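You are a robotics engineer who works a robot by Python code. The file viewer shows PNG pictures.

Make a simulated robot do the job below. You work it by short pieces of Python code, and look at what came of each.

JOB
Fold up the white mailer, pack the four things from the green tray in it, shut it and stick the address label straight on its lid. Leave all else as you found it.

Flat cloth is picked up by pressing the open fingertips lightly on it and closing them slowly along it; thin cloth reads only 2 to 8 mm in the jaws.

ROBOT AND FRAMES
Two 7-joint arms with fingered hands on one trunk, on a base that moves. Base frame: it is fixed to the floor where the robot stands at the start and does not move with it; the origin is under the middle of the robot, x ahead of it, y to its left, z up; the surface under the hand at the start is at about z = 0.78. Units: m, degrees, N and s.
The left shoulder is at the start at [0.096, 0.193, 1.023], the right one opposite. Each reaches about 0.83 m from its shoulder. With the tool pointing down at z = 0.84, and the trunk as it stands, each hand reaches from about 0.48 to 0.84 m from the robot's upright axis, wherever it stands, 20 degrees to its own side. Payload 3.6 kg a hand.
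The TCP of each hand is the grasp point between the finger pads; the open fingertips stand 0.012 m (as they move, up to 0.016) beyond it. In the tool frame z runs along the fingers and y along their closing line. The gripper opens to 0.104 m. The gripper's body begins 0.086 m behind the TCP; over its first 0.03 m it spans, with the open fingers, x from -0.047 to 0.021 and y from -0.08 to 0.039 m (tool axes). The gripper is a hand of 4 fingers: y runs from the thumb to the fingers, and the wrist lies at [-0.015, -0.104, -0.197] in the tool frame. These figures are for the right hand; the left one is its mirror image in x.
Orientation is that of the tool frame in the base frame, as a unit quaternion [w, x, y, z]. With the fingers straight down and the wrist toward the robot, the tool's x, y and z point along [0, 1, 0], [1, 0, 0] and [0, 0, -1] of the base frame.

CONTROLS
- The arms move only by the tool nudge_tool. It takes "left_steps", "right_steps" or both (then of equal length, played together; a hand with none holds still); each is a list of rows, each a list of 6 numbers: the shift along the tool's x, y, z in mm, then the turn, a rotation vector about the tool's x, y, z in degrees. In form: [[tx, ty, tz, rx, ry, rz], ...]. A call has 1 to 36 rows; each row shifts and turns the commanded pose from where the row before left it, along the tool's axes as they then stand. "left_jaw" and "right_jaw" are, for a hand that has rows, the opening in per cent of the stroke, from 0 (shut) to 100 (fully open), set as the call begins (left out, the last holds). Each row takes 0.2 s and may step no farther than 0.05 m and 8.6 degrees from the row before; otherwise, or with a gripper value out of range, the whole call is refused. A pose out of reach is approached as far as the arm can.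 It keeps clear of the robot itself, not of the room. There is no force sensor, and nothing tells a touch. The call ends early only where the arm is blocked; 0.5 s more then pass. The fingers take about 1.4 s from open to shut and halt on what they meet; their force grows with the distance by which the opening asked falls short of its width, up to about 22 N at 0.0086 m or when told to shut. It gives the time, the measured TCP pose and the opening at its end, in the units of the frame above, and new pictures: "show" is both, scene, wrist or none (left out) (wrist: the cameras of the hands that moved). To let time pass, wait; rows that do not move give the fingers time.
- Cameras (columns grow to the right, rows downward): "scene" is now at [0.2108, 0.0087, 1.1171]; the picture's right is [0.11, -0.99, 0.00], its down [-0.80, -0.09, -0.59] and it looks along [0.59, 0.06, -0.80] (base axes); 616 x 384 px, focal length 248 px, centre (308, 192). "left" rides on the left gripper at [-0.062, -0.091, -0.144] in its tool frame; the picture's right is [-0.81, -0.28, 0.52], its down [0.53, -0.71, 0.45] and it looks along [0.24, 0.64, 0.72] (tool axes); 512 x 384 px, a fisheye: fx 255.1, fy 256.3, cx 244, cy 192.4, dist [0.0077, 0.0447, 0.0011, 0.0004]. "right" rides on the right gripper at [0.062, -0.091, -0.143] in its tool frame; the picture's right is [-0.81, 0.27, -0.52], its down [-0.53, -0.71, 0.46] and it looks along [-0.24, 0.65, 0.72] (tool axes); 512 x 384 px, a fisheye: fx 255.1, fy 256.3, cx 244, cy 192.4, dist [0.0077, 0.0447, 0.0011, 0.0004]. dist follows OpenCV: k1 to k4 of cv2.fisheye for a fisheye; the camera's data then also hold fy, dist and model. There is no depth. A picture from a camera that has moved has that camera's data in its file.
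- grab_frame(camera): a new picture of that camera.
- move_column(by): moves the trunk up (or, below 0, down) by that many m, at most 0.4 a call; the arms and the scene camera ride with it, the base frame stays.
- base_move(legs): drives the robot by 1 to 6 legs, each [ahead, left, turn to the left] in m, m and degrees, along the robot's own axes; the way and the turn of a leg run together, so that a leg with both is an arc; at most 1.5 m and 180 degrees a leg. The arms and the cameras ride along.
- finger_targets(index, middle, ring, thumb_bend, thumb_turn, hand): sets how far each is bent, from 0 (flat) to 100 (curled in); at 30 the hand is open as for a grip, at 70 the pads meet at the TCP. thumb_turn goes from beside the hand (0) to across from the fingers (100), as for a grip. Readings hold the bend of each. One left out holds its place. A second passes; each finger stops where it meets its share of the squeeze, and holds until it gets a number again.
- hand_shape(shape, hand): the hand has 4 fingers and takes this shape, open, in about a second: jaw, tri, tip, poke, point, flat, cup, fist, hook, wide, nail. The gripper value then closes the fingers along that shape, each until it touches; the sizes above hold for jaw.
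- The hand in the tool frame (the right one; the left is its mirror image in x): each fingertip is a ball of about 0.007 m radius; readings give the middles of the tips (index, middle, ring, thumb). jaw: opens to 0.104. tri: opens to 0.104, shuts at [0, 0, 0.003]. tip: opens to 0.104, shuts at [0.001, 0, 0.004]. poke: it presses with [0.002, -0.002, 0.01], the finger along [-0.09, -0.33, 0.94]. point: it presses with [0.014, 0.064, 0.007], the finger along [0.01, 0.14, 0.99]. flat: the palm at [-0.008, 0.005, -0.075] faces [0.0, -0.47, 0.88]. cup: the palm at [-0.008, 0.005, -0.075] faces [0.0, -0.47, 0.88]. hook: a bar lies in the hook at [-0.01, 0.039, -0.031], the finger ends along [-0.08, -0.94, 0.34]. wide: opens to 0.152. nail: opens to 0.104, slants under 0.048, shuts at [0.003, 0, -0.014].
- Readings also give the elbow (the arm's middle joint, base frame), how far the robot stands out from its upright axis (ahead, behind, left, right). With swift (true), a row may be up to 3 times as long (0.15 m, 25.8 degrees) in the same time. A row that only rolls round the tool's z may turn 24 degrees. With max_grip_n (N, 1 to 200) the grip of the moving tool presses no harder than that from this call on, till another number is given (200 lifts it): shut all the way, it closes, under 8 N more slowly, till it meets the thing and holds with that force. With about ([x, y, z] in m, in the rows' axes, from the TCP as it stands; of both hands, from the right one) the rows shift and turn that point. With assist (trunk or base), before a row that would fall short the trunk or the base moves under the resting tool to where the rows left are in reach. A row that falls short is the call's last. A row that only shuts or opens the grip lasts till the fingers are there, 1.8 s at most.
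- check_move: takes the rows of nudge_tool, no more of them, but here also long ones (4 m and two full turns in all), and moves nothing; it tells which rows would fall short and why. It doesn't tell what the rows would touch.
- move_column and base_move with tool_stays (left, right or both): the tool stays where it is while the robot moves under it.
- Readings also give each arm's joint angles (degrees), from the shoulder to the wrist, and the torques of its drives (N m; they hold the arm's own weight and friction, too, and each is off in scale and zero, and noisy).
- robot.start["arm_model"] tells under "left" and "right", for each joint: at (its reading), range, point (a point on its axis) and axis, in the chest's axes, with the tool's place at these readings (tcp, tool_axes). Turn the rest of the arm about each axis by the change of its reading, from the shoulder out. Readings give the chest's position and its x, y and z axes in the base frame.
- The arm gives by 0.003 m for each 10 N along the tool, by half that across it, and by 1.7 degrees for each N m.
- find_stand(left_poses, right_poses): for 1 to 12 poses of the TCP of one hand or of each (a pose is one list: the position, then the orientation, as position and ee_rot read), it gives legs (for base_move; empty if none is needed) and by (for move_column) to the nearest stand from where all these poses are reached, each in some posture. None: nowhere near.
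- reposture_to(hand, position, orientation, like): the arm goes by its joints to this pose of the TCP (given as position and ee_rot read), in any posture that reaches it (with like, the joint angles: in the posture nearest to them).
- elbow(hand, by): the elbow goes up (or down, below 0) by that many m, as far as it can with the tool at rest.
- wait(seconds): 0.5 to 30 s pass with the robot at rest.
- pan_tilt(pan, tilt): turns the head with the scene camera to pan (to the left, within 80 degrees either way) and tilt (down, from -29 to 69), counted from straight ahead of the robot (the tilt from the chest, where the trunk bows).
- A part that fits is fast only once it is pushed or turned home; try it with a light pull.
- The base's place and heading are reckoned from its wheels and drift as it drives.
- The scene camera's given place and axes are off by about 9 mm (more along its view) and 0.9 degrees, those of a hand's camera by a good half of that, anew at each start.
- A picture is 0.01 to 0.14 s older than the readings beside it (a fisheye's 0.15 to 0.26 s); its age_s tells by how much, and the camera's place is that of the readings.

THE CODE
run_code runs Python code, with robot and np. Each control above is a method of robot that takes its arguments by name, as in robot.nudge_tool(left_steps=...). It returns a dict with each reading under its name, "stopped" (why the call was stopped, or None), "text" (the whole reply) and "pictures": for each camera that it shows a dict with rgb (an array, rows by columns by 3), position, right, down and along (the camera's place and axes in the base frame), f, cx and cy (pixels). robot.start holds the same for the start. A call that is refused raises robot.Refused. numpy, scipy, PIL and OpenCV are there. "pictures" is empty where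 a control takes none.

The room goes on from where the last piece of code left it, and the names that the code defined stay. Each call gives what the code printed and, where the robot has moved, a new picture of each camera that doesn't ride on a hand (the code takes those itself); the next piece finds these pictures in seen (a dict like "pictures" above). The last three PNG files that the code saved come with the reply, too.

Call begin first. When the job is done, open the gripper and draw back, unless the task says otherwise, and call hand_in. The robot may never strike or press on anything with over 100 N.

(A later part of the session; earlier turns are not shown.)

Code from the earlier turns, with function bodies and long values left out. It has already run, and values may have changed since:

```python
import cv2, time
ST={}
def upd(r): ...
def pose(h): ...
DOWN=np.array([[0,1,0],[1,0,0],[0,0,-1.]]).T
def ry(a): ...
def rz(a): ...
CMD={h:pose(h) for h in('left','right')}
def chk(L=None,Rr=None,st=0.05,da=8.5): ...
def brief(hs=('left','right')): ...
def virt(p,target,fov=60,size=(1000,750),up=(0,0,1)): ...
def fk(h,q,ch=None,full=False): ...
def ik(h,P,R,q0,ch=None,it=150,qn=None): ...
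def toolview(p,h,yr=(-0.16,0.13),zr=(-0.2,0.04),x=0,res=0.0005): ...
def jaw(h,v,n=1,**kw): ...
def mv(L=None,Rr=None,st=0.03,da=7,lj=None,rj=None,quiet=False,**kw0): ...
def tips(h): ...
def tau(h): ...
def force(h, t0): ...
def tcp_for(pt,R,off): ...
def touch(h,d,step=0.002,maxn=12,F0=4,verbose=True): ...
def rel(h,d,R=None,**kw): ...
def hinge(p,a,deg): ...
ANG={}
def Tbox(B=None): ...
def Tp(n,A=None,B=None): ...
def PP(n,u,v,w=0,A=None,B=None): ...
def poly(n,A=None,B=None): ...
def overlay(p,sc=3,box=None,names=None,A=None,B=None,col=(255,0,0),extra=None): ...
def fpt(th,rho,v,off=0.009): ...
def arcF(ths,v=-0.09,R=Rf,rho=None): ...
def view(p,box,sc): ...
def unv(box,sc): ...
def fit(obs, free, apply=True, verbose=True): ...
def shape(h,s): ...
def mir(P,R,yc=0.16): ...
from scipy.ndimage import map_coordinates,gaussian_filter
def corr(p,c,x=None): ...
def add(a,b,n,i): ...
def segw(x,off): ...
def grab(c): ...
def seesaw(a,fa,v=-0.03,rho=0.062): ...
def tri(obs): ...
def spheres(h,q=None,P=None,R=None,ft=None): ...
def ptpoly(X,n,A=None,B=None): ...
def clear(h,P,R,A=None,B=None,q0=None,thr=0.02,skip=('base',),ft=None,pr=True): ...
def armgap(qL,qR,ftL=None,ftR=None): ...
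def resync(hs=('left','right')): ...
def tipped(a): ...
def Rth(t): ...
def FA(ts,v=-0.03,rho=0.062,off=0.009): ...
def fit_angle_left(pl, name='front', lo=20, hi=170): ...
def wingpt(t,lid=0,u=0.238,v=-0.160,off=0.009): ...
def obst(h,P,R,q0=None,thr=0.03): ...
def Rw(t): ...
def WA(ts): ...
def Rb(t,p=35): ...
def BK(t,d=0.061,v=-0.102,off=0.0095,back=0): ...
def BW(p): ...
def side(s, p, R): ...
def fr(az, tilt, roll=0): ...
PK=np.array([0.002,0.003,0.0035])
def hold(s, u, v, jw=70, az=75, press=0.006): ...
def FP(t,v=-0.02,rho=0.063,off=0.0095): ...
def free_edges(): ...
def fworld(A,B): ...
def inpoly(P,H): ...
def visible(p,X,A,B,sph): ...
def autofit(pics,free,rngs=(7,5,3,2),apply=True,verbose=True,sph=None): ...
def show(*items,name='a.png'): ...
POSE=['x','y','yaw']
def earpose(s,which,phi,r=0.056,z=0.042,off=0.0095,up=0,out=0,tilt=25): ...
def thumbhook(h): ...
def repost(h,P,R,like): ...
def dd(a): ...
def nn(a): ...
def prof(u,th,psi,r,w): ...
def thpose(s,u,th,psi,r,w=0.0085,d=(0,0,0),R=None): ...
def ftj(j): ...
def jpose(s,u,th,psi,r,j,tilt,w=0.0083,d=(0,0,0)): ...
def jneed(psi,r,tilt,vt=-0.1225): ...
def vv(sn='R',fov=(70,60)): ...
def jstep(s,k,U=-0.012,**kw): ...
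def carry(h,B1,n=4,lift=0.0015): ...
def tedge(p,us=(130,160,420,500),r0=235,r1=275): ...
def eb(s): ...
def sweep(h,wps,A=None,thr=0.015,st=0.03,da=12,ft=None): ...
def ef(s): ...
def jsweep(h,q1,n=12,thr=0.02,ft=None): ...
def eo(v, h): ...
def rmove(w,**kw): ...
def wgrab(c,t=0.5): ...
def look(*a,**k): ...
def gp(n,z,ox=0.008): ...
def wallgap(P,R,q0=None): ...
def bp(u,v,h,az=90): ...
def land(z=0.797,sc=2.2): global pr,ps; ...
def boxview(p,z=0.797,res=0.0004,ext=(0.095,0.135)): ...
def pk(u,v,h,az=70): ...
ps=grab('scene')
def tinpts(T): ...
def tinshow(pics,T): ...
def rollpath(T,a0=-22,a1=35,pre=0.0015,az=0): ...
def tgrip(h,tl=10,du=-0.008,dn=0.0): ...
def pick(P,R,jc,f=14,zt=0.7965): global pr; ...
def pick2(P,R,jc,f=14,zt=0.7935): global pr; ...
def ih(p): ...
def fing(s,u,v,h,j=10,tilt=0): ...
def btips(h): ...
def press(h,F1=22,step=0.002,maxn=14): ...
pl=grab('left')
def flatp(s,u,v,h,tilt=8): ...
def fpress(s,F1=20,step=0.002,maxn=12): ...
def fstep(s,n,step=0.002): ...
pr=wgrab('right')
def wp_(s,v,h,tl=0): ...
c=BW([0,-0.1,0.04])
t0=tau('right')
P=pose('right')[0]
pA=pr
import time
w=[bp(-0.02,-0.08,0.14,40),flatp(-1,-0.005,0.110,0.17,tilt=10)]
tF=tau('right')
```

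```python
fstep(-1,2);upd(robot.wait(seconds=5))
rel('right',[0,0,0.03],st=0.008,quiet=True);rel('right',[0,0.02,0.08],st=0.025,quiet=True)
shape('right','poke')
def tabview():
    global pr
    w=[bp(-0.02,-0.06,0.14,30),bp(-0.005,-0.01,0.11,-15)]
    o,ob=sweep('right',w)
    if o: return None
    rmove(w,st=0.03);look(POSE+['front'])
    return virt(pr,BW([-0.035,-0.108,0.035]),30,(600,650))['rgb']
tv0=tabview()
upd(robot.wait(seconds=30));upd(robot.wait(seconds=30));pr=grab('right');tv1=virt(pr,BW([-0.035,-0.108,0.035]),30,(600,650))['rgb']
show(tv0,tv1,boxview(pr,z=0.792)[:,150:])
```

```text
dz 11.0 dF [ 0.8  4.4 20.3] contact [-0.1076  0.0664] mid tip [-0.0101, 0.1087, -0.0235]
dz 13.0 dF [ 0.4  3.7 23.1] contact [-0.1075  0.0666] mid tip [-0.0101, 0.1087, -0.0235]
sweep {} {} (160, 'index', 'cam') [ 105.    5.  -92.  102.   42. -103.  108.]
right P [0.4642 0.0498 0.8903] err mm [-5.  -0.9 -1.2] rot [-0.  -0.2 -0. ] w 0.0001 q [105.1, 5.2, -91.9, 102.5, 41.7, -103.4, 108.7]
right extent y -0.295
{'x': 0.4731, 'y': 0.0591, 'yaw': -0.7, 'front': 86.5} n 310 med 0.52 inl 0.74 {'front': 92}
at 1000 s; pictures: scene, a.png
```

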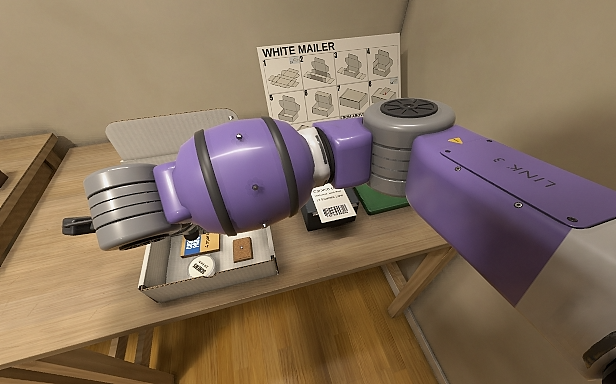

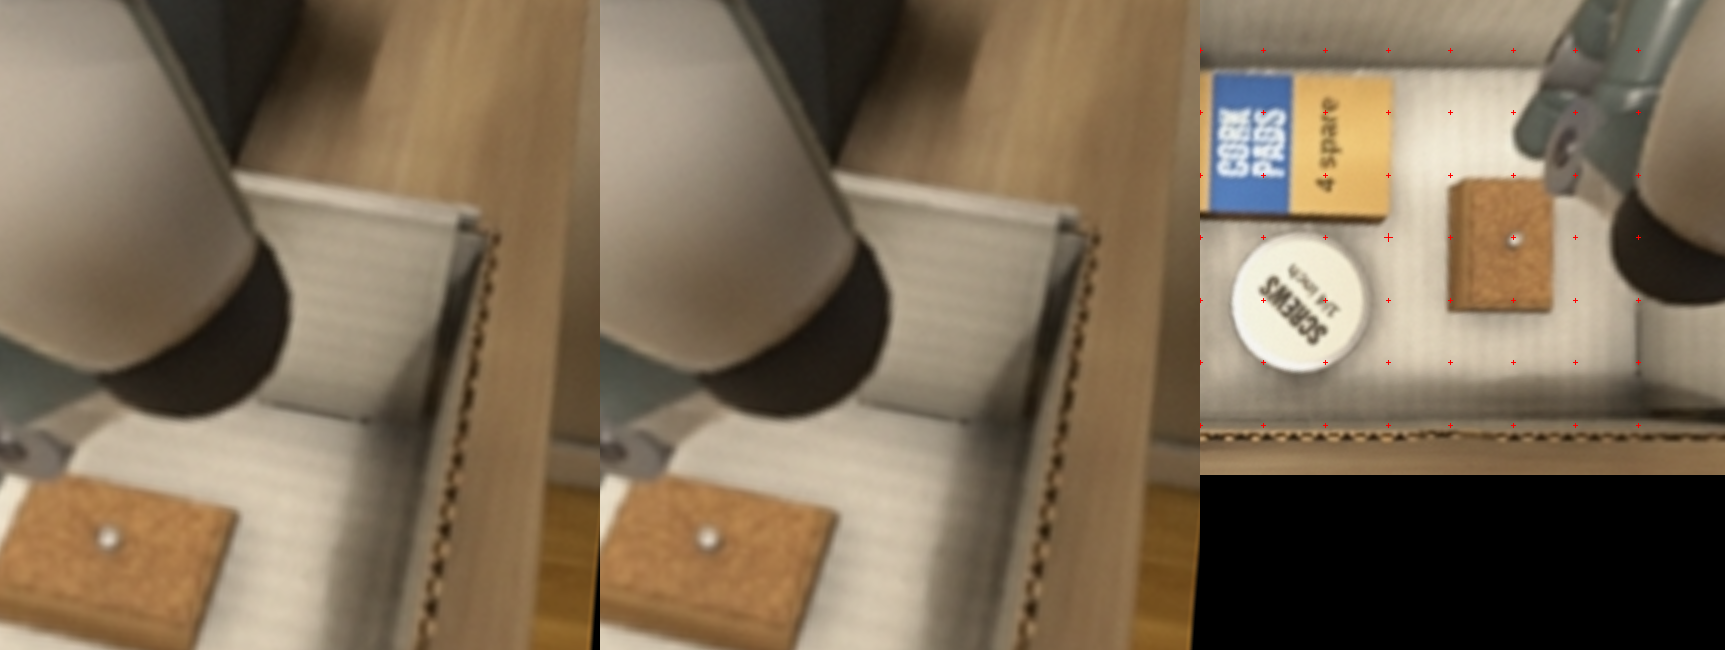

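```python
tvs=[tv0,tv1]
for k in range(2):
    upd(robot.wait(seconds=30));upd(robot.wait(seconds=30));pr=grab('right');tvs.append(virt(pr,BW([-0.035,-0.108,0.035]),30,(600,650))['rgb'])
def prof_(im,c0,c1,r0,r1,sl):
    g=im.astype(float).mean(2);return np.array([map_coordinates(g,[r+sl*(np.arange(c0,c1)-c0),np.arange(c0,c1)],order=1).mean() for r in range(r0,r1,3)])
np.set_printoptions(linewidth=220)
for im in tvs: print(prof_(im,290,440,168,225,0.165).round(0))
for im in tvs: print(prof_(im,270,350,385,430,0.17).round(0))
show(*[cv2.resize(im[150:450,230:520],None,fx=1.5,fy=1.5,interpolation=cv2.INTER_CUBIC) for im in tvs])
```

```text
[119. 119. 123. 136. 153. 167. 174. 177. 176. 168. 153. 141. 138. 141. 146. 150. 153. 155. 154.]
[117. 117. 119. 129. 146. 161. 170. 174. 175. 169. 156. 142. 136. 137. 142. 147. 150. 152. 152.]
[130. 129. 132. 143. 161. 178. 188. 191. 192. 186. 171. 156. 150. 152. 157. 162. 165. 167. 167.]
[135. 135. 138. 149. 167. 185. 195. 200. 200. 194. 178. 163. 156. 158. 164. 168. 172. 174. 174.]
[126. 123. 121. 118. 113. 103.  96. 107. 135. 151. 156. 157. 159. 161. 161.]
[123. 121. 119. 116. 111. 103.  96. 104. 128. 145. 151. 153. 155. 156. 157.]
[136. 134. 131. 127. 123. 113. 106. 116. 142. 160. 167. 168. 170. 172. 173.]
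[143. 140. 137. 133. 128. 118. 111. 121. 147. 166. 173. 175. 178. 179. 180.]
at 1120 s; pictures: scene, a.png
```

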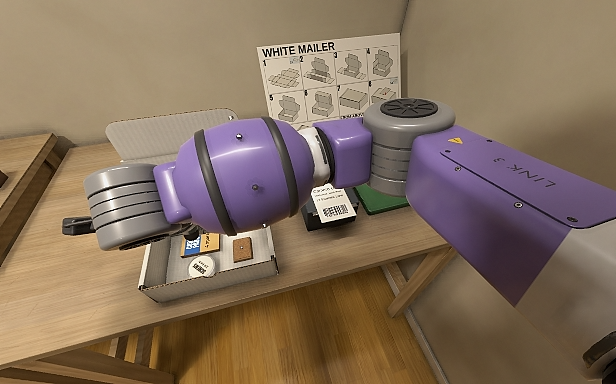

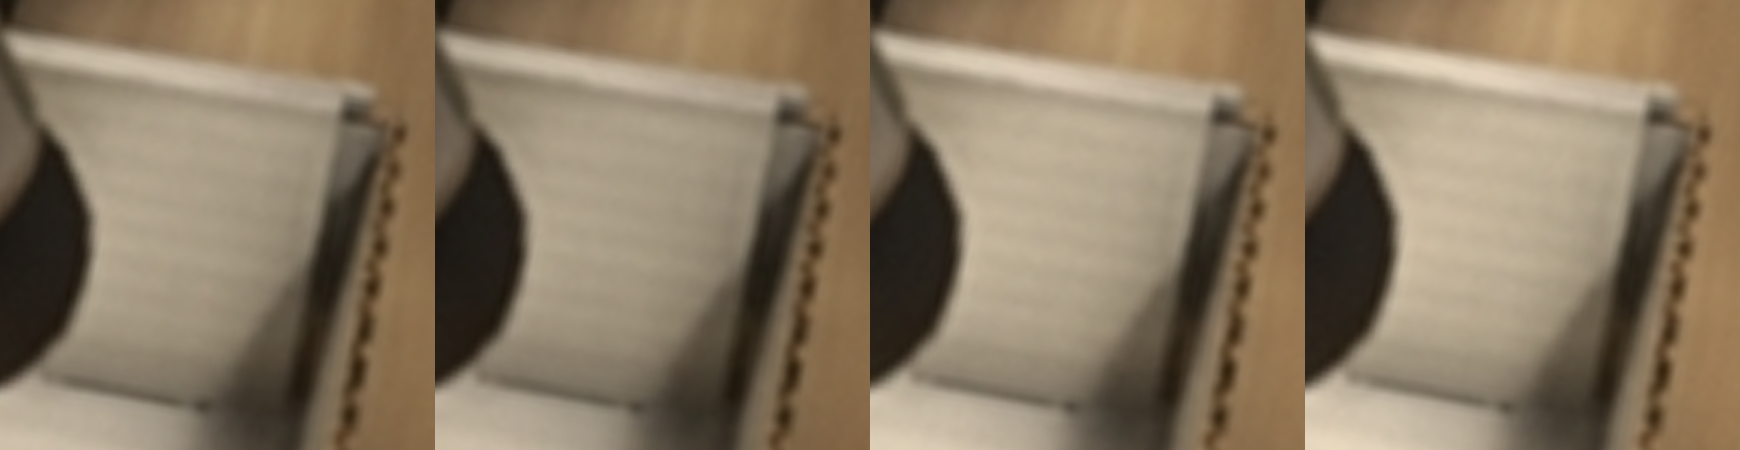

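```python
def pk2(u,v,h,az=80,tl=10):
    R=Tbox()[:3,:3]@rz(az)@ry(tl)@DOWN
    return (BW([u,v,h])-R@PK,R)
hb=0.0095
w=[bp(-0.03,-0.045,0.13,50),pk2(-0.041,-0.046,0.10),pk2(-0.041,-0.046,hb),pk2(-0.015,-0.046,hb,75),pk2(0.005,-0.046,hb,60),pk2(-0.003,-0.046,0.03,60),pk2(-0.02,-0.04,0.13,60)]
o,ob=sweep('right',w,thr=0.012,st=0.01);r=chk(Rr=w)
if all(v>2 for v in o.values()) and 'every row' in r['text']:
    rmove(w[:2],st=0.025);rmove(w[2:3],st=0.01);rmove(w[3:5],st=0.005);rmove(w[5:],st=0.02)
    look(POSE+['lid']);show(boxview(ps,0.793),boxview(pr,0.793))
```

```text
sweep {'palm-back': 11, 'palm-lid': 9} {'index-table': 4} (182, 'index', 'cam') [119.  24. -98. 106.  76. -58.  27.]
every row is in reach
right fingertips at the last pose, as now bent (base frame): [[0.45, 0.016, 0.913], [0.462, 0.015, 0.963], [0.475, 0.005, 0.971], [0.449, 0.022, 0.957]]
right P [0.4327 0.0094 0.8845] err mm [-0.3 -1.5 -1. ] rot [0.2 0.2 0.1] w 0.0001 q [116.1, 25.6, -99.6, 105.4, 84.8, -53.3, 1.1]
right extent y -0.398
right P [0.4315 0.0104 0.7956] err mm [-1.5 -0.5  0.6] rot [0.2 0.2 0.1] w 0.0001 q [106.2, 23.1, -104.4, 98.6, 76.1, -46.0, -0.6]
right extent y -0.39
right P [0.4778 0.0098 0.7952] err mm [-0.2 -0.2  0.2] rot [0.1 0.2 0.2] w 0.0001 q [106.0, 21.4, -103.0, 93.1, 67.9, -47.7, 20.1]
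right extent y -0.382
right P [0.4498 0.017  0.9163] err mm [-3.3  0.7  0.8] rot [-0.   0.3  0.2] w 0.0001 q [118.7, 24.2, -97.0, 106.4, 76.6, -58.8, 26.6]
right extent y -0.388
{'x': 0.4739, 'y': 0.0598, 'yaw': -0.5, 'lid': -4.2} n 396 med 0.52 inl 0.76 {'lid': 0}
at 1133 s; pictures: scene, a.png
```

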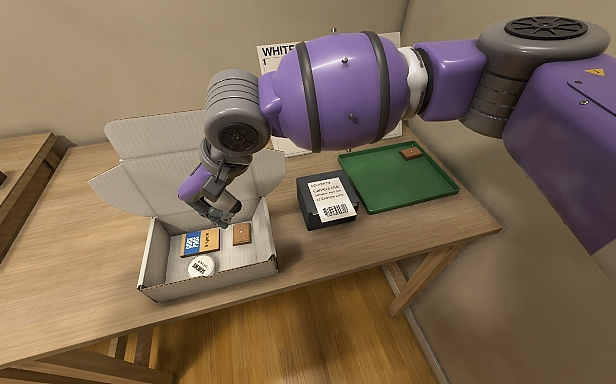

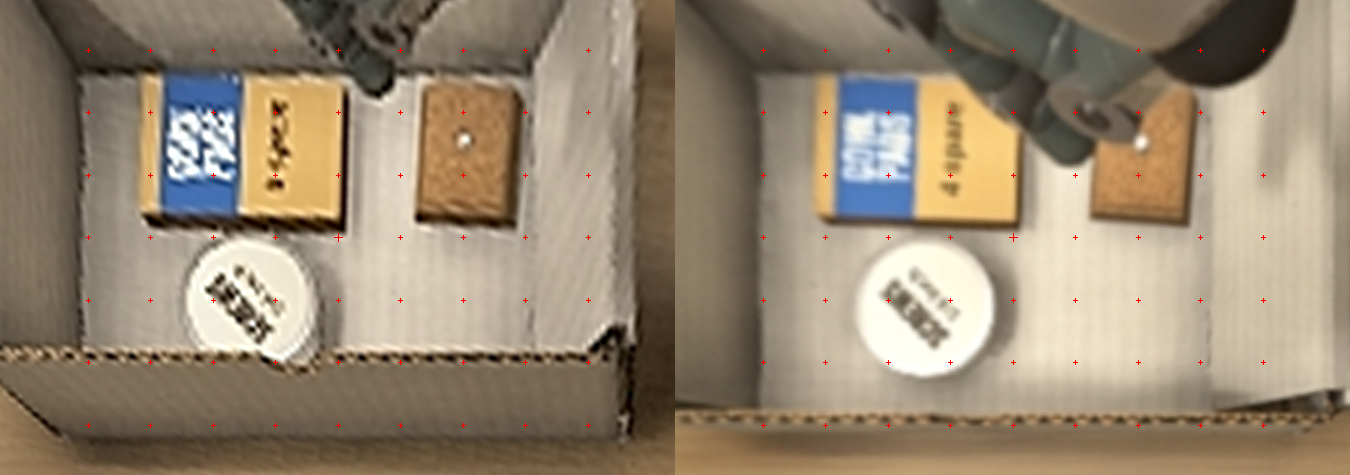

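```python
w=[bp(-0.02,-0.04,0.14,30),bp(-0.005,-0.01,0.11,-15)]
o,ob=sweep('right',w);rmove(w,st=0.03)
ANG.update(sideR=87,topR=85,inR=72)
look(POSE+['sideR','topR','inR','front','lid'],rngs=(9,6,4,2));prY=pr
V=virt(pr,BW([-0.035,-0.108,0.035]),30,(600,650))
rmove([bp(-0.02,-0.04,0.14,30),bp(-0.04,-0.15,0.125,40)],st=0.03);prZ=wgrab('right')
V2=virt(prZ,BW([-0.05,-0.105,0.05]),35,(650,650))
show(V['rgb'],V2['rgb'],overlay(V2,1,names=['sideR','topR','inR','front']))
```

```text
sweep {} {} (161, 'index', 'cam') [ 110.    5.  -96.  102.   46. -100.  112.]
right P [0.4678 0.0485 0.8897] err mm [-1.1 -1.3 -1.8] rot [-0.3 -0.  -0.3] w 0.0001 q [109.4, 4.8, -95.9, 101.9, 45.9, -100.2, 111.9]
right extent y -0.295
{'x': 0.4722, 'y': 0.0593, 'yaw': -0.8, 'sideR': 86.9, 'topR': 65.8, 'inR': 86.8, 'front': 86.8, 'lid': -4.9} n 339 med 0.59 inl 0.74 {'sideR': 13, 'topR': 1, 'inR': 48, 'front': 103, 'lid': 0}
right P [ 0.4269 -0.0895  0.9046] err mm [-3.3  0.7 -1.9] rot [ 0.2 -0.1 -0. ] w 0.0001 q [115.1, 49.3, -101.5, 130.9, 49.2, -55.9, 55.0]
right extent y -0.513
at 1140 s; pictures: scene, a.png
```

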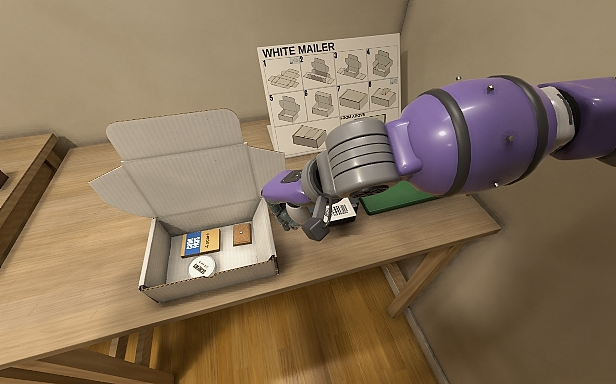

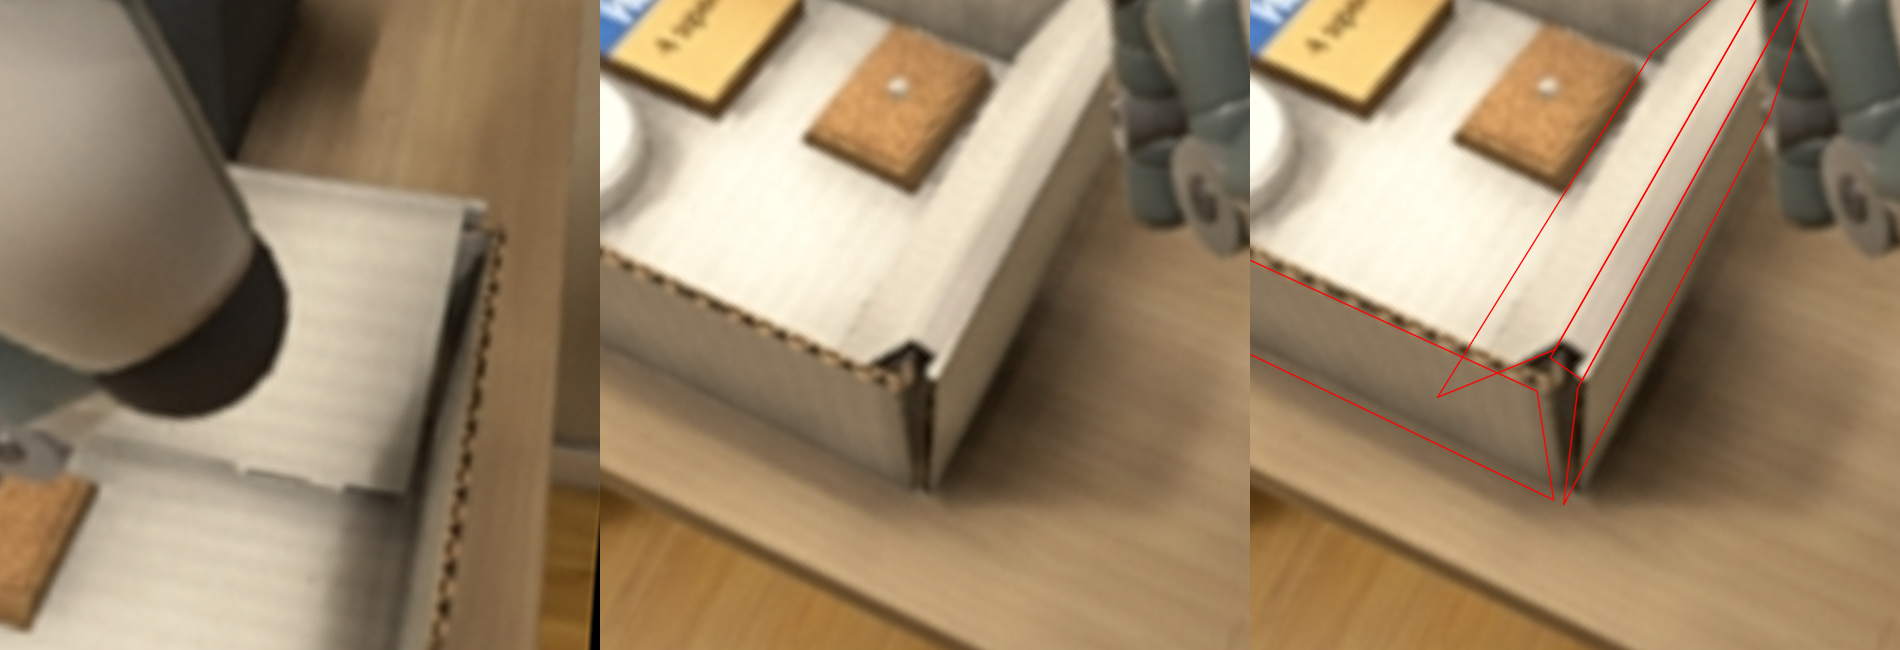

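```python
rmove([(np.array([0.40,-0.16,0.95]),rz(40)@DOWN)],st=0.03)
Pz,Rz=side(1,[-0.04,-0.15,0.125],rz(40)@DOWN)
w=[(Pz+[-0.01,0.03,0.04],Rz),(Pz,Rz)];o,ob=sweep('left',w);r=chk(L=w)
if not o and 'every row' in r['text']: mv(L=w,lj=10,quiet=True)
look(POSE+['front'],cams=('scene','left'));plZ=pl
VL=virt(plZ,BW([-0.062,0.108,0.06]),20,(650,650));VR=virt(prZ,BW([-0.062,-0.108,0.06]),20,(650,650))
show(VL['rgb'],VR['rgb'][:,::-1],overlay(VL,1,names=['sideL','topL','inL','front']))
```

```text
right P [ 0.3971 -0.1598  0.9488] err mm [-2.9  0.2 -1.2] rot [-0.  0.  0.] w 0.0001 q [121.5, 67.3, -99.5, 139.7, 62.7, -54.6, 40.7]
right extent y -0.567
sweep {} {} (308, 'palm', 'palm') [ 81.  81. -63. 124.  78. -48.   3.]
every row is in reach
left fingertips at the last pose, as now bent (base frame): [[0.446, 0.191, 0.902], [0.458, 0.203, 0.902], [0.469, 0.216, 0.906], [0.416, 0.225, 0.903]]
{'x': 0.4721, 'y': 0.0598, 'yaw': -0.7, 'front': 87.8} n 344 med 0.31 inl 0.81 {'front': 71}
at 1143 s; pictures: scene, a.png
```

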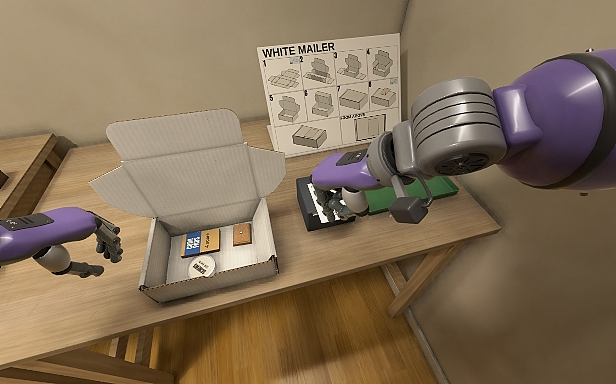

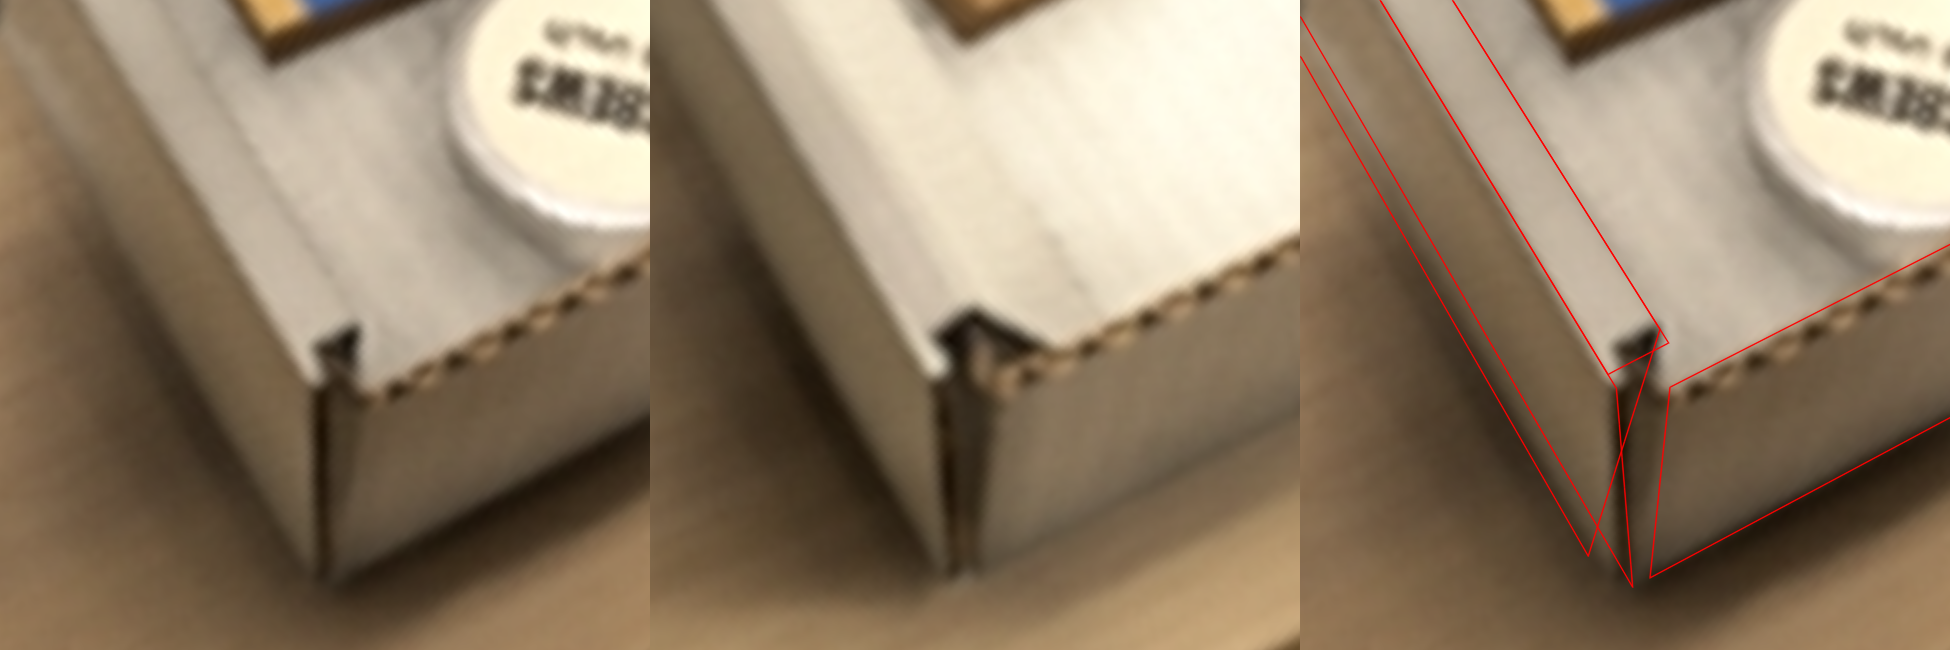

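```python
def seatR(first=((0.099,0.035,30),(0.104,0.027,19),(0.109,0.023,7))):
    shape('right','jaw');jaw('right',45,max_grip_n=200)
    w=[wp_(-1,0.103,0.125),wp_(-1,0.102,0.042)];o,ob=sweep('right',w[:1]);rmove(w,st=0.02)
    for v,h,j in first:
        mv(Rr=wp_(-1,v,h),st=0.003,rj=j,quiet=True);upd(robot.wait(seconds=0.5));T=btips('right');print(j,ST['right_width'],T[0,1:].round(4),T[3,1:].round(4),((pose('right')[0]-CMD['right'][0])*1000).round(1))
seatR()
pl=wgrab('left');va=virt(pl,BW([0,-0.1,0.04]),22,(500,650))['rgb']
jaw('right',0);t0=tau('right')
for i in range(3):
    rel('right',[0,0,-0.002],quiet=True);print(force('right',t0).round(1),btips('right')[[0,3],1:].round(4).tolist(),ST['right_width'])
P=pose('right')[0];jaw('right',30);upd(robot.wait(seconds=0.5))
mv(Rr=[(P+[0,0,0.01],None),(P+[0,0,0.11],None)],st=0.015,quiet=True)
ANG.update(sideR=88,topR=85,inR=97)
rmove([bp(-0.04,-0.15,0.125,40)],st=0.03,rj=5);look(POSE+['front','sideR']);prS=pr
VR=virt(prS,BW([-0.062,-0.108,0.06]),20,(650,650))
show(va,VR['rgb'][:,::-1],VL['rgb'])
```

```text
sweep {} {} (171, 'index', 'middle') [115.  38. -98. 103. 104. -48. -32.]
right P [ 0.4576 -0.0425  0.8233] err mm [-1.2 -0.4 -0.2] rot [ 0.1  0.2 -0.2] w 0.0463 q [107.2, 35.2, -101.7, 97.8, 100.3, -41.0, -36.5]
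right extent y -0.454
30 0.0291 [-0.075   0.0324] [-0.1226  0.0332] [0.2 0.8 1.8]
19 0.0144 [-0.0898  0.0234] [-0.1152  0.0252] [-0.2  0.9  0.2]
7 0.0127 [-0.0947  0.0203] [-0.1154  0.0232] [0.3 2.  1. ]
[-0.9 -1.1  2.3] [[-0.096, 0.0213], [-0.1143, 0.0212]] 0.01
[-0.3  1.1  5.3] [[-0.096, 0.021], [-0.1134, 0.0228]] 0.0101
[-1.5 -1.1 10.2] [[-0.096, 0.0207], [-0.1134, 0.0225]] 0.0101
right P [ 0.429  -0.09    0.9072] err mm [-1.1 -0.3  0.7] rot [ 0.3 -0.3 -0.1] w 0.0042 q [118.3, 49.2, -103.6, 130.6, 51.0, -54.6, 55.1]
right extent y -0.513
{'x': 0.4746, 'y': 0.0662, 'yaw': -1.9, 'front': 87.6, 'sideR': 88.1} n 387 med 0.55 inl 0.74 {'front': 95, 'sideR': 30}
at 1164 s; pictures: scene, a.png
```

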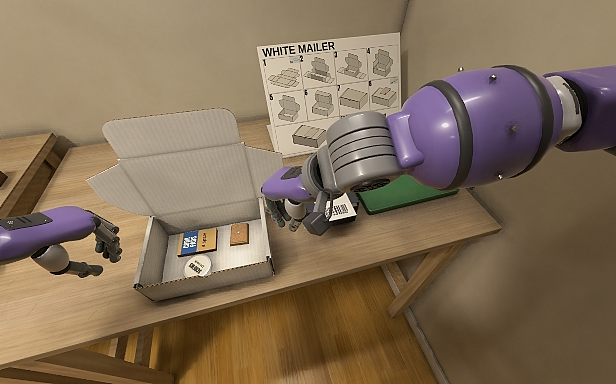

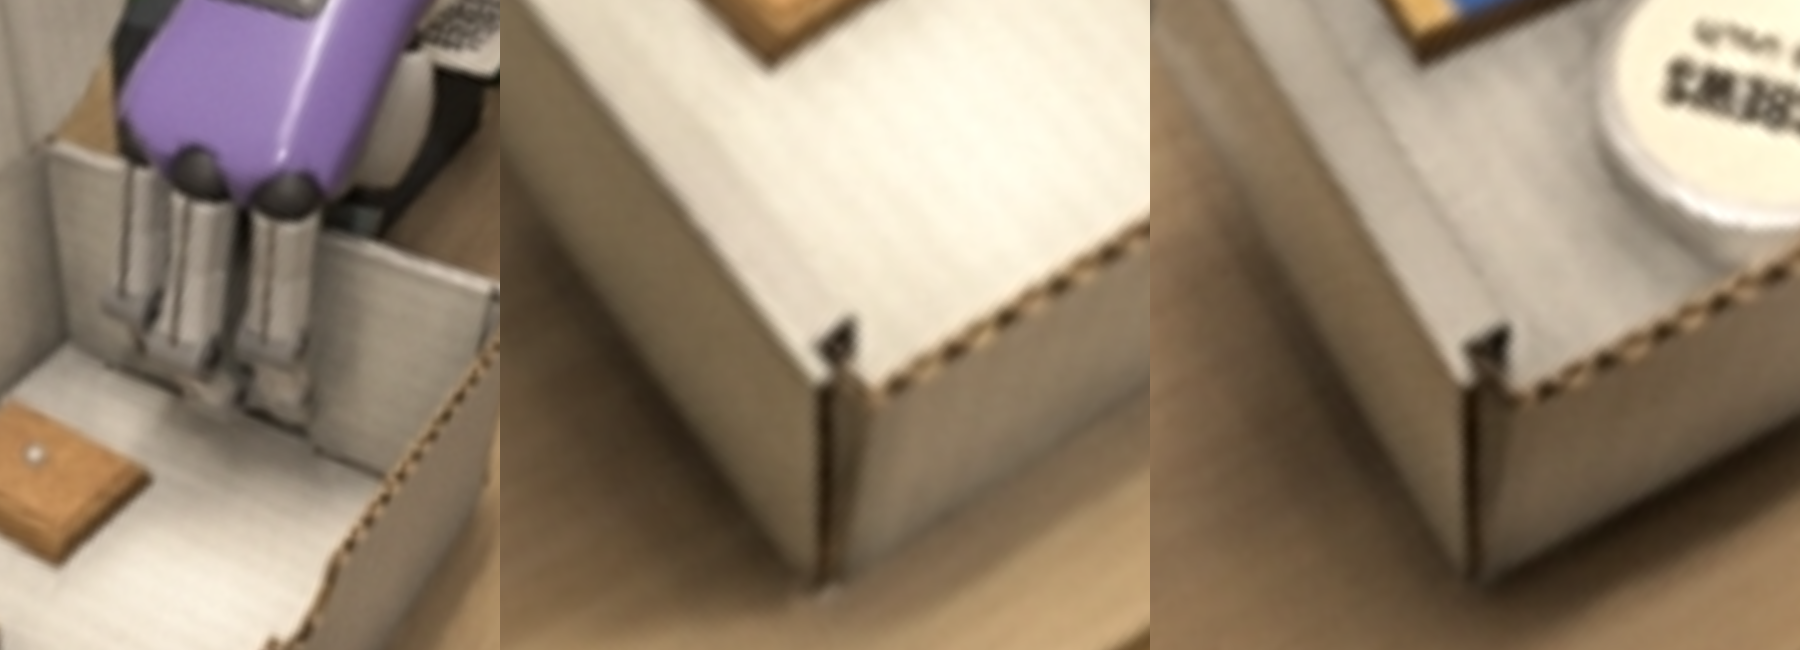

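```python
def endview(p,s=-1):
    V=virt(p,BW([-0.068,s*0.110,0.070]),11,(440,500))['rgb']
    return V[:,::-1] if s<0 else V
def pressR(tilt=6,v=0.109,u=-0.005):
    global tF
    rmove([flatp(-1,u,v,0.16,tilt=tilt)],st=0.03)
    shape('right','flat');upd(robot.finger_targets(thumb_bend=25,hand='right'));upd(robot.wait(seconds=1.0))
    rmove([flatp(-1,u,v,0.10,tilt=tilt),flatp(-1,u,v,0.078,tilt=tilt)],st=0.012)
    tF=tau('right');fstep(-1,14);upd(robot.wait(seconds=2))
    rel('right',[0,0,0.03],st=0.008,quiet=True);rel('right',[0,0.02,0.08],st=0.025,quiet=True)
    shape('right','jaw');jaw('right',5)
def viewR():
    global pr
    rmove([bp(-0.04,-0.15,0.125,40)],st=0.03);pr=wgrab('right');return endview(pr)
e0=endview(prS)
w=[flatp(-1,-0.005,0.109,0.16,tilt=6)];sweep('right',w);print(wallgap(*w[0]))
pressR();e1=viewR()
show(e0,e1,endview(plZ,1))
```

```text
sweep {} {} (234, 'index', 'index') [ 116.   50. -102.  106.  116.  -43.  -48.]
(np.float64(-0.508), array([ 116.,   50., -103.,  106.,  116.,  -43.,  -48.]), np.float64(0.0))
right P [ 0.4512 -0.1035  0.8978] err mm [-1.5  1.9  0.1] rot [ 0.4 -0.2 -0. ] w 0.0042 q [115.6, 50.8, -100.8, 107.3, 114.9, -43.2, -47.1]
right extent y -0.521
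right P [ 0.4526 -0.1042  0.8182] err mm [-0.1  1.2  2.5] rot [-0.2 -0.1 -0.2] w 0.156 q [105.9, 47.7, -102.7, 101.1, 112.2, -37.3, -53.6]
right extent y -0.51
dz 0.7 dF [ 0.2 -1.2  1.1] contact [-0.1087  0.0766] mid tip [-0.0108, 0.106, -0.0186]
dz 1.8 dF [-0.1 -1.3  1.6] contact [-0.1085  0.0757] mid tip [-0.0108, 0.106, -0.0186]
dz 3.2 dF [-0.2 -1.3  2. ] contact [-0.1087  0.0752] mid tip [-0.0108, 0.106, -0.0186]
dz 2.8 dF [ 0.5 -0.1  2.7] contact [-0.1089  0.0729] mid tip [-0.0105, 0.1069, -0.0202]
dz 4.2 dF [0.1 0.3 4.9] contact [-0.1088  0.0724] mid tip [-0.0105, 0.1069, -0.0202]
dz 3.1 dF [0.8 1.2 6.7] contact [-0.1084  0.0696] mid tip [-0.0111, 0.1083, -0.0214]
dz 5.3 dF [0.8 1.9 8.7] contact [-0.1085  0.0699] mid tip [-0.0113, 0.1081, -0.0198]
dz 6.1 dF [ 1.   1.9 10.1] contact [-0.1097  0.069 ] mid tip [-0.0114, 0.1054, -0.0193]
dz 6.0 dF [ 0.7  2.3 11. ] contact [-0.1087  0.0671] mid tip [-0.0114, 0.1054, -0.0193]
dz 7.5 dF [ 0.9  2.4 12.9] contact [-0.1083  0.0667] mid tip [-0.0103, 0.1055, -0.0194]
dz 7.7 dF [ 0.6  3.  14.9] contact [-0.1087  0.0655] mid tip [-0.0106, 0.105, -0.0205]
dz 9.0 dF [ 0.8  3.6 17. ] contact [-0.109   0.0649] mid tip [-0.011, 0.109, -0.0231]
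dz 12.1 dF [ 2.6  6.6 21.5] contact [-0.1062  0.0665] mid tip [-0.011, 0.1057, -0.0186]
dz 14.0 dF [ 1.5  5.3 23.1] contact [-0.1066  0.0666] mid tip [-0.011, 0.1057, -0.0186]
right P [ 0.4274 -0.0828  0.9073] err mm [-2.1 -0.5  0.8] rot [ 0.1 -0.3 -0.3] w 0.0058 q [121.9, 47.0, -106.0, 131.4, 50.2, -55.6, 60.0]
right extent y -0.505
at 1191 s; pictures: scene, a.png
```

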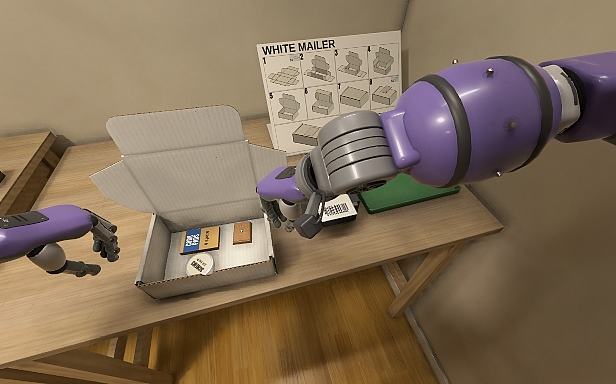

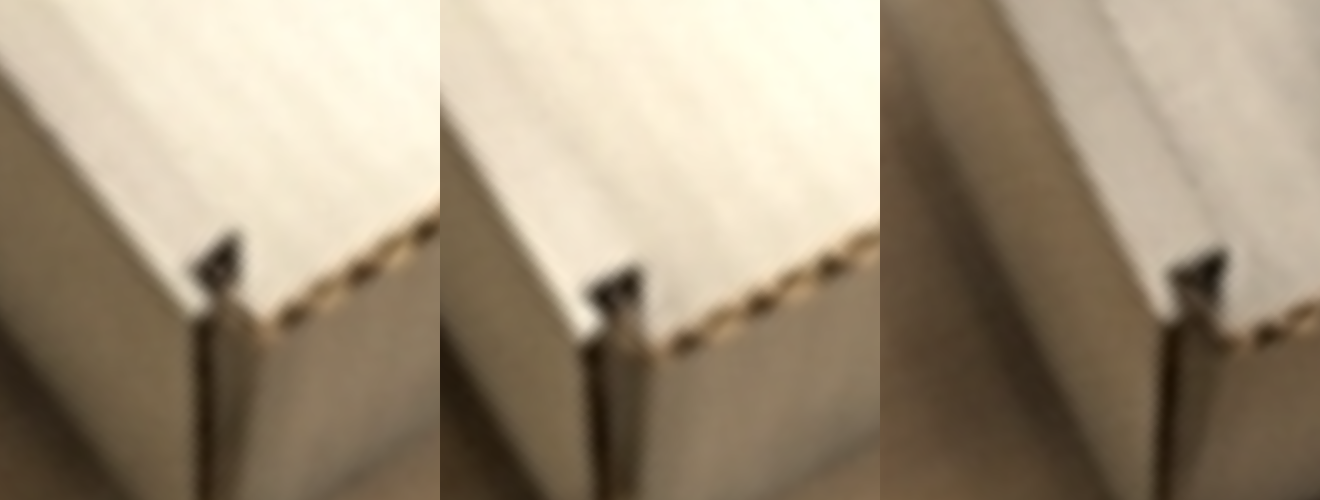

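```python
look(POSE+['front','lid']);E=[endview(pr)]
Rl=side(1,[0,0,0],rz(70)@ry(-20)@DOWN)[1]
def lt(u,v,h): return (BW([u,v,h])-Rl@np.array([0,0.012,0.004]),Rl)
mv(L=[lt(-0.01,0.16,0.10),lt(0,0.135,0.03)],quiet=True)
for k in range(3):
    mv(L=[lt(0,0.1215-0.001*k,0.03),lt(0,0.128,0.03)],st=0.004,quiet=True)
look(POSE);E.append(endview(pr))
mv(L=[lt(-0.01,0.16,0.08),lt(-0.01,0.16,0.17)],quiet=True)
Rl=side(1,[0,0,0],ry(-40)@rz(40)@DOWN)[1]
w=[lt(0.03,0.07,0.17),lt(0.066,0.07,0.17)];o,ob=sweep('left',w);r=chk(L=w)
show(*E)
```

```text
{'x': 0.4754, 'y': 0.0597, 'yaw': -2.9, 'front': 87.4, 'lid': -4.3} n 386 med 0.53 inl 0.75 {'front': 97, 'lid': 0}
{'x': 0.4756, 'y': 0.0438, 'yaw': -2.8} n 410 med 0.52 inl 0.76 {}
sweep {'ring-lid': -6, 'index-lid': 9, 'middle-lid': 0, 'ring-tuck': 9, 'ring-wingL': 6} {} (143, 'index', 'palm') [ 65.  64. -51. 128.  16. -36.  29.]
every row is in reach
left fingertips at the last pose, as now bent (base frame): [[0.54, 0.106, 0.948], [0.549, 0.118, 0.955], [0.556, 0.13, 0.966], [0.529, 0.127, 0.939]]
at 1200 s; pictures: scene, a.png
```

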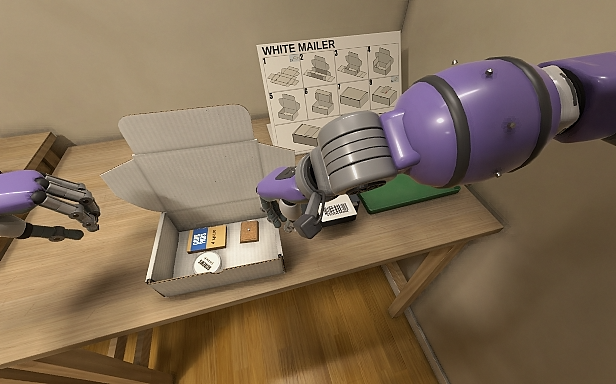

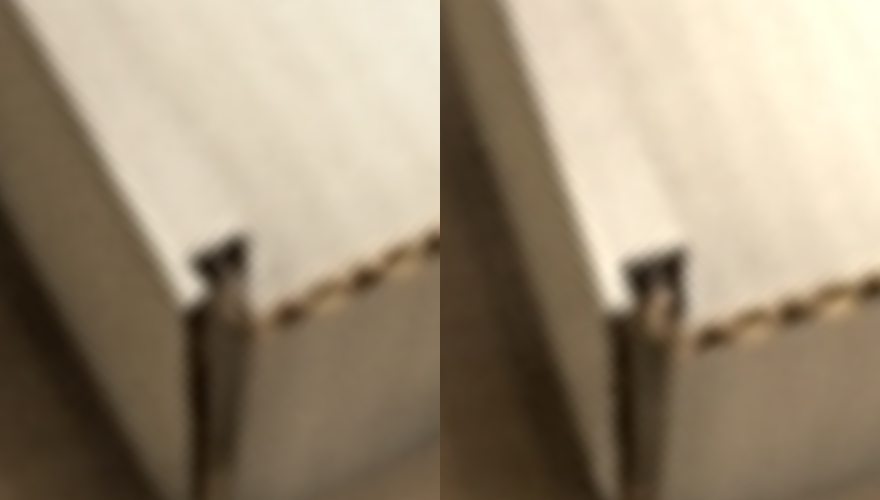

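```python
E=[endview(pr)]
mv(L=[lt(0.03,0.07,0.17),lt(0.056,0.07,0.17)],quiet=True)
mv(L=[lt(0.073,0.07,0.17)],st=0.004,quiet=True);upd(robot.wait(seconds=3))
ANG['lid']-=6;look(POSE+['lid']);E.append(endview(pr))
mv(L=[lt(0.03,0.07,0.17)],st=0.008,quiet=True);upd(robot.wait(seconds=3))
ANG['lid']+=5;look(POSE+['lid']);E.append(endview(pr))
show(*E)
```

```text
{'x': 0.4788, 'y': 0.0454, 'yaw': -4.8, 'lid': -7.1} n 345 med 0.51 inl 0.78 {'lid': 0}
{'x': 0.4782, 'y': 0.0451, 'yaw': -4.8, 'lid': -6.8} n 390 med 0.57 inl 0.75 {'lid': 0}
at 1212 s; pictures: scene, a.png
```

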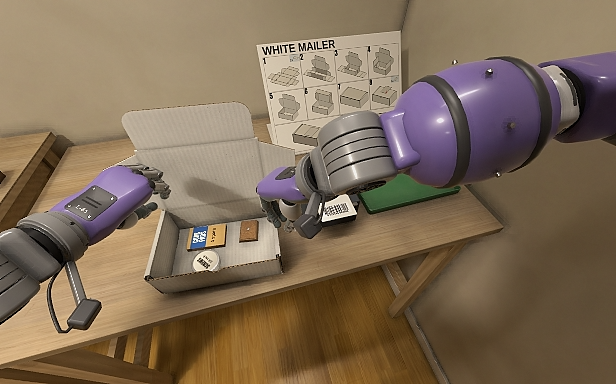

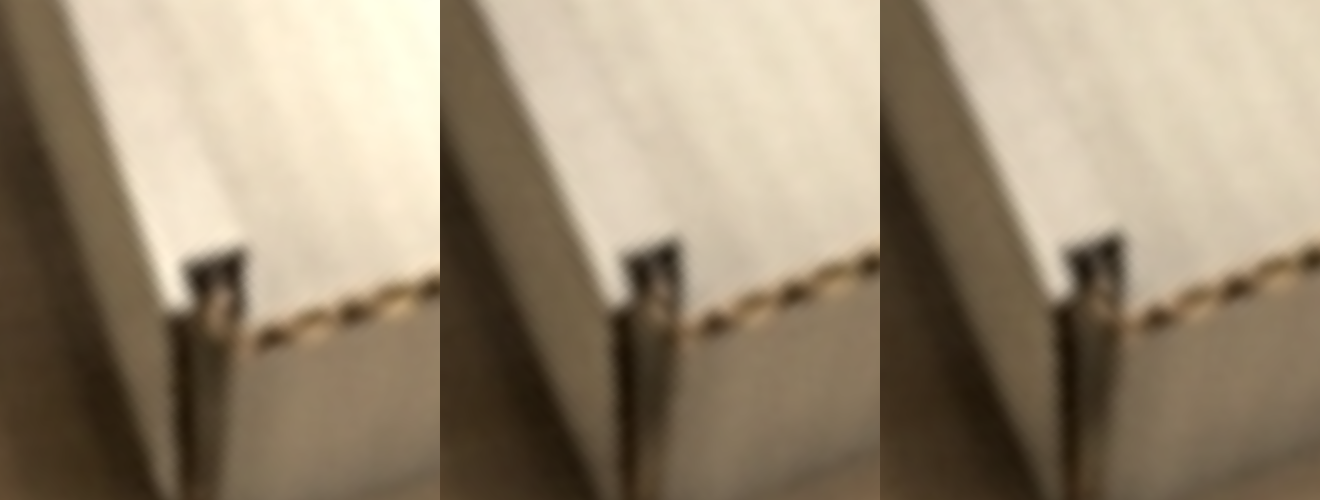

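```python
w=[lt(-0.02,0.14,0.19),(np.array([0.35,0.34,1.0]),rz(-30)@DOWN)];o,ob=sweep('left',w);mv(L=w,quiet=True)
look(POSE+['lid']);E=[endview(pr)];t1=time.time()
for k in range(10):
    upd(robot.wait(seconds=30))
    if k%3==0: pr=grab('right');E.append(endview(pr))
print(time.time()-t1);show(*[e[100:420,60:380] for e in E])
```

```text
sweep {} {} (166, 'index', 'palm') [ 35. 143. -43. 127.  13.  23.  89.]
{'x': 0.4793, 'y': 0.0454, 'yaw': -4.8, 'lid': -6.0} n 450 med 0.47 inl 0.76 {'lid': 0}
296.1656081676483
at 1515 s; pictures: scene, a.png
```

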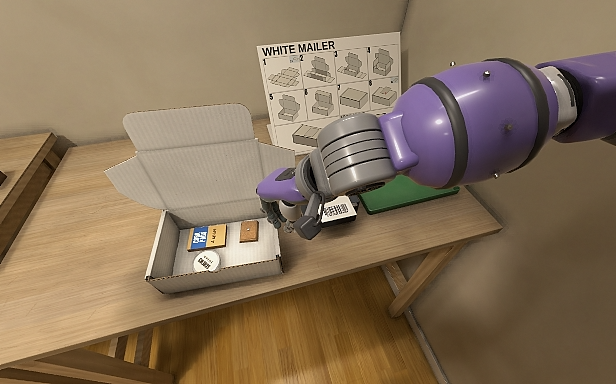

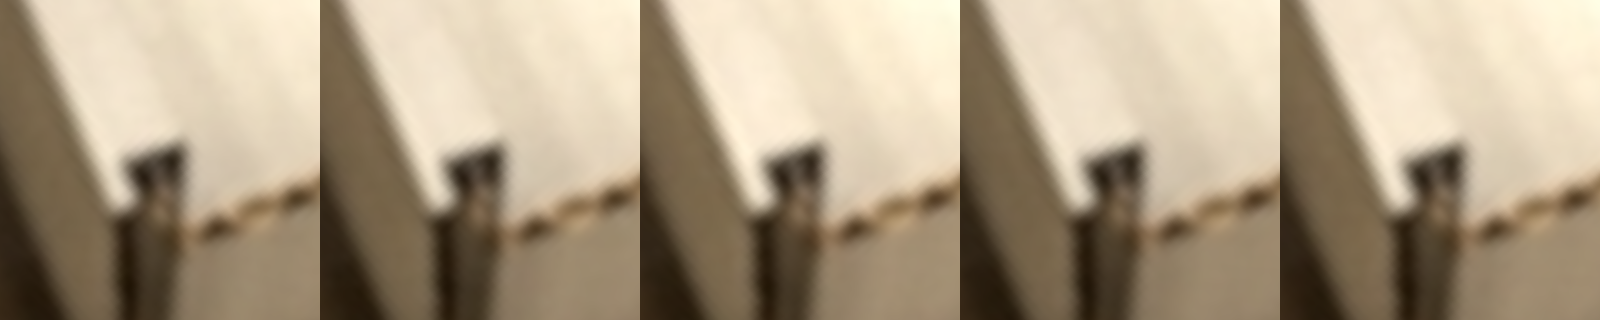

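```python
rmove([(np.array([0.46,-0.15,0.99]),rz(10)@DOWN)],st=0.03)
upd(robot.elbow(hand='right',by=-0.17));resync();print(ST['stands out'],ST['right_elbow']);brief(['right'])
RD=rz(-60)@DOWN
w=[(np.array([0.56,-0.33,0.94]),rz(-20)@DOWN),(np.array([0.655,-0.497,0.88]),RD),(np.array([0.655,-0.497,0.835]),RD)]
o,ob=sweep('right',w);print(wallgap(*w[-1]),wallgap(np.array([0.655,-0.497,0.804]),RD))
r=chk(Rr=w+[(np.array([0.655,-0.497,0.804]),RD)])
```

```text
right P [ 0.4571 -0.1497  0.9931] err mm [-2.9  0.3  3.1] rot [0.2 0.  0.1] w 0.0058 q [132.7, 53.1, -100.3, 132.6, 61.3, -73.0, 75.4]
right extent y -0.526
left resync mm [-1.3  0.6 -1.1] [ 0.12 -0.07 -0.1 ]
right resync mm [-2.2  0.9  1.7] [-0.1  -0.05 -0.07]
[0.516, 0.26, 0.512, 0.459] [0.2787, -0.4182, 1.0378]
right P [ 0.4572 -0.1507  0.9919] err mm [-0.6 -1.6  0.2] rot [0.2 0.2 0. ] w 0.0058 q [83.5, 41.4, -43.4, 132.6, 48.5, -103.9, 54.1]
sweep {} {} (374, 'upper', 'cam') [ 87.  36. -42.  48.  20. -74.  65.]
(np.float64(-0.548), array([ 87.,  36., -41.,  48.,  19., -74.,  65.]), np.float64(0.0)) (np.float64(-0.548), array([ 85.,  34., -42.,  43.,  18., -70.,  65.]), np.float64(0.0))
every row is in reach
right fingertips at the last pose, as now bent (base frame): [[0.666, -0.503, 0.799], [0.651, -0.511, 0.799], [0.636, -0.52, 0.803], [0.651, -0.488, 0.8]]
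at 1518 s; pictures: scene
```

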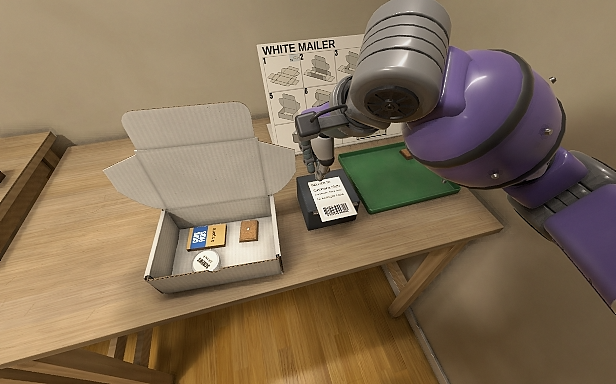

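```python
rmove(w,st=0.03,rj=35);land(z=0.795);prD=pr
```

```text
right P [ 0.6535 -0.4985  0.8332] err mm [-1.5 -1.5 -1.8] rot [-0.1 -0.   0.4] w 0.0374 q [85.6, 35.8, -40.0, 49.0, 18.7, -74.6, 64.0]
right extent y -0.566
at 1523 s; pictures: scene, a.png
```

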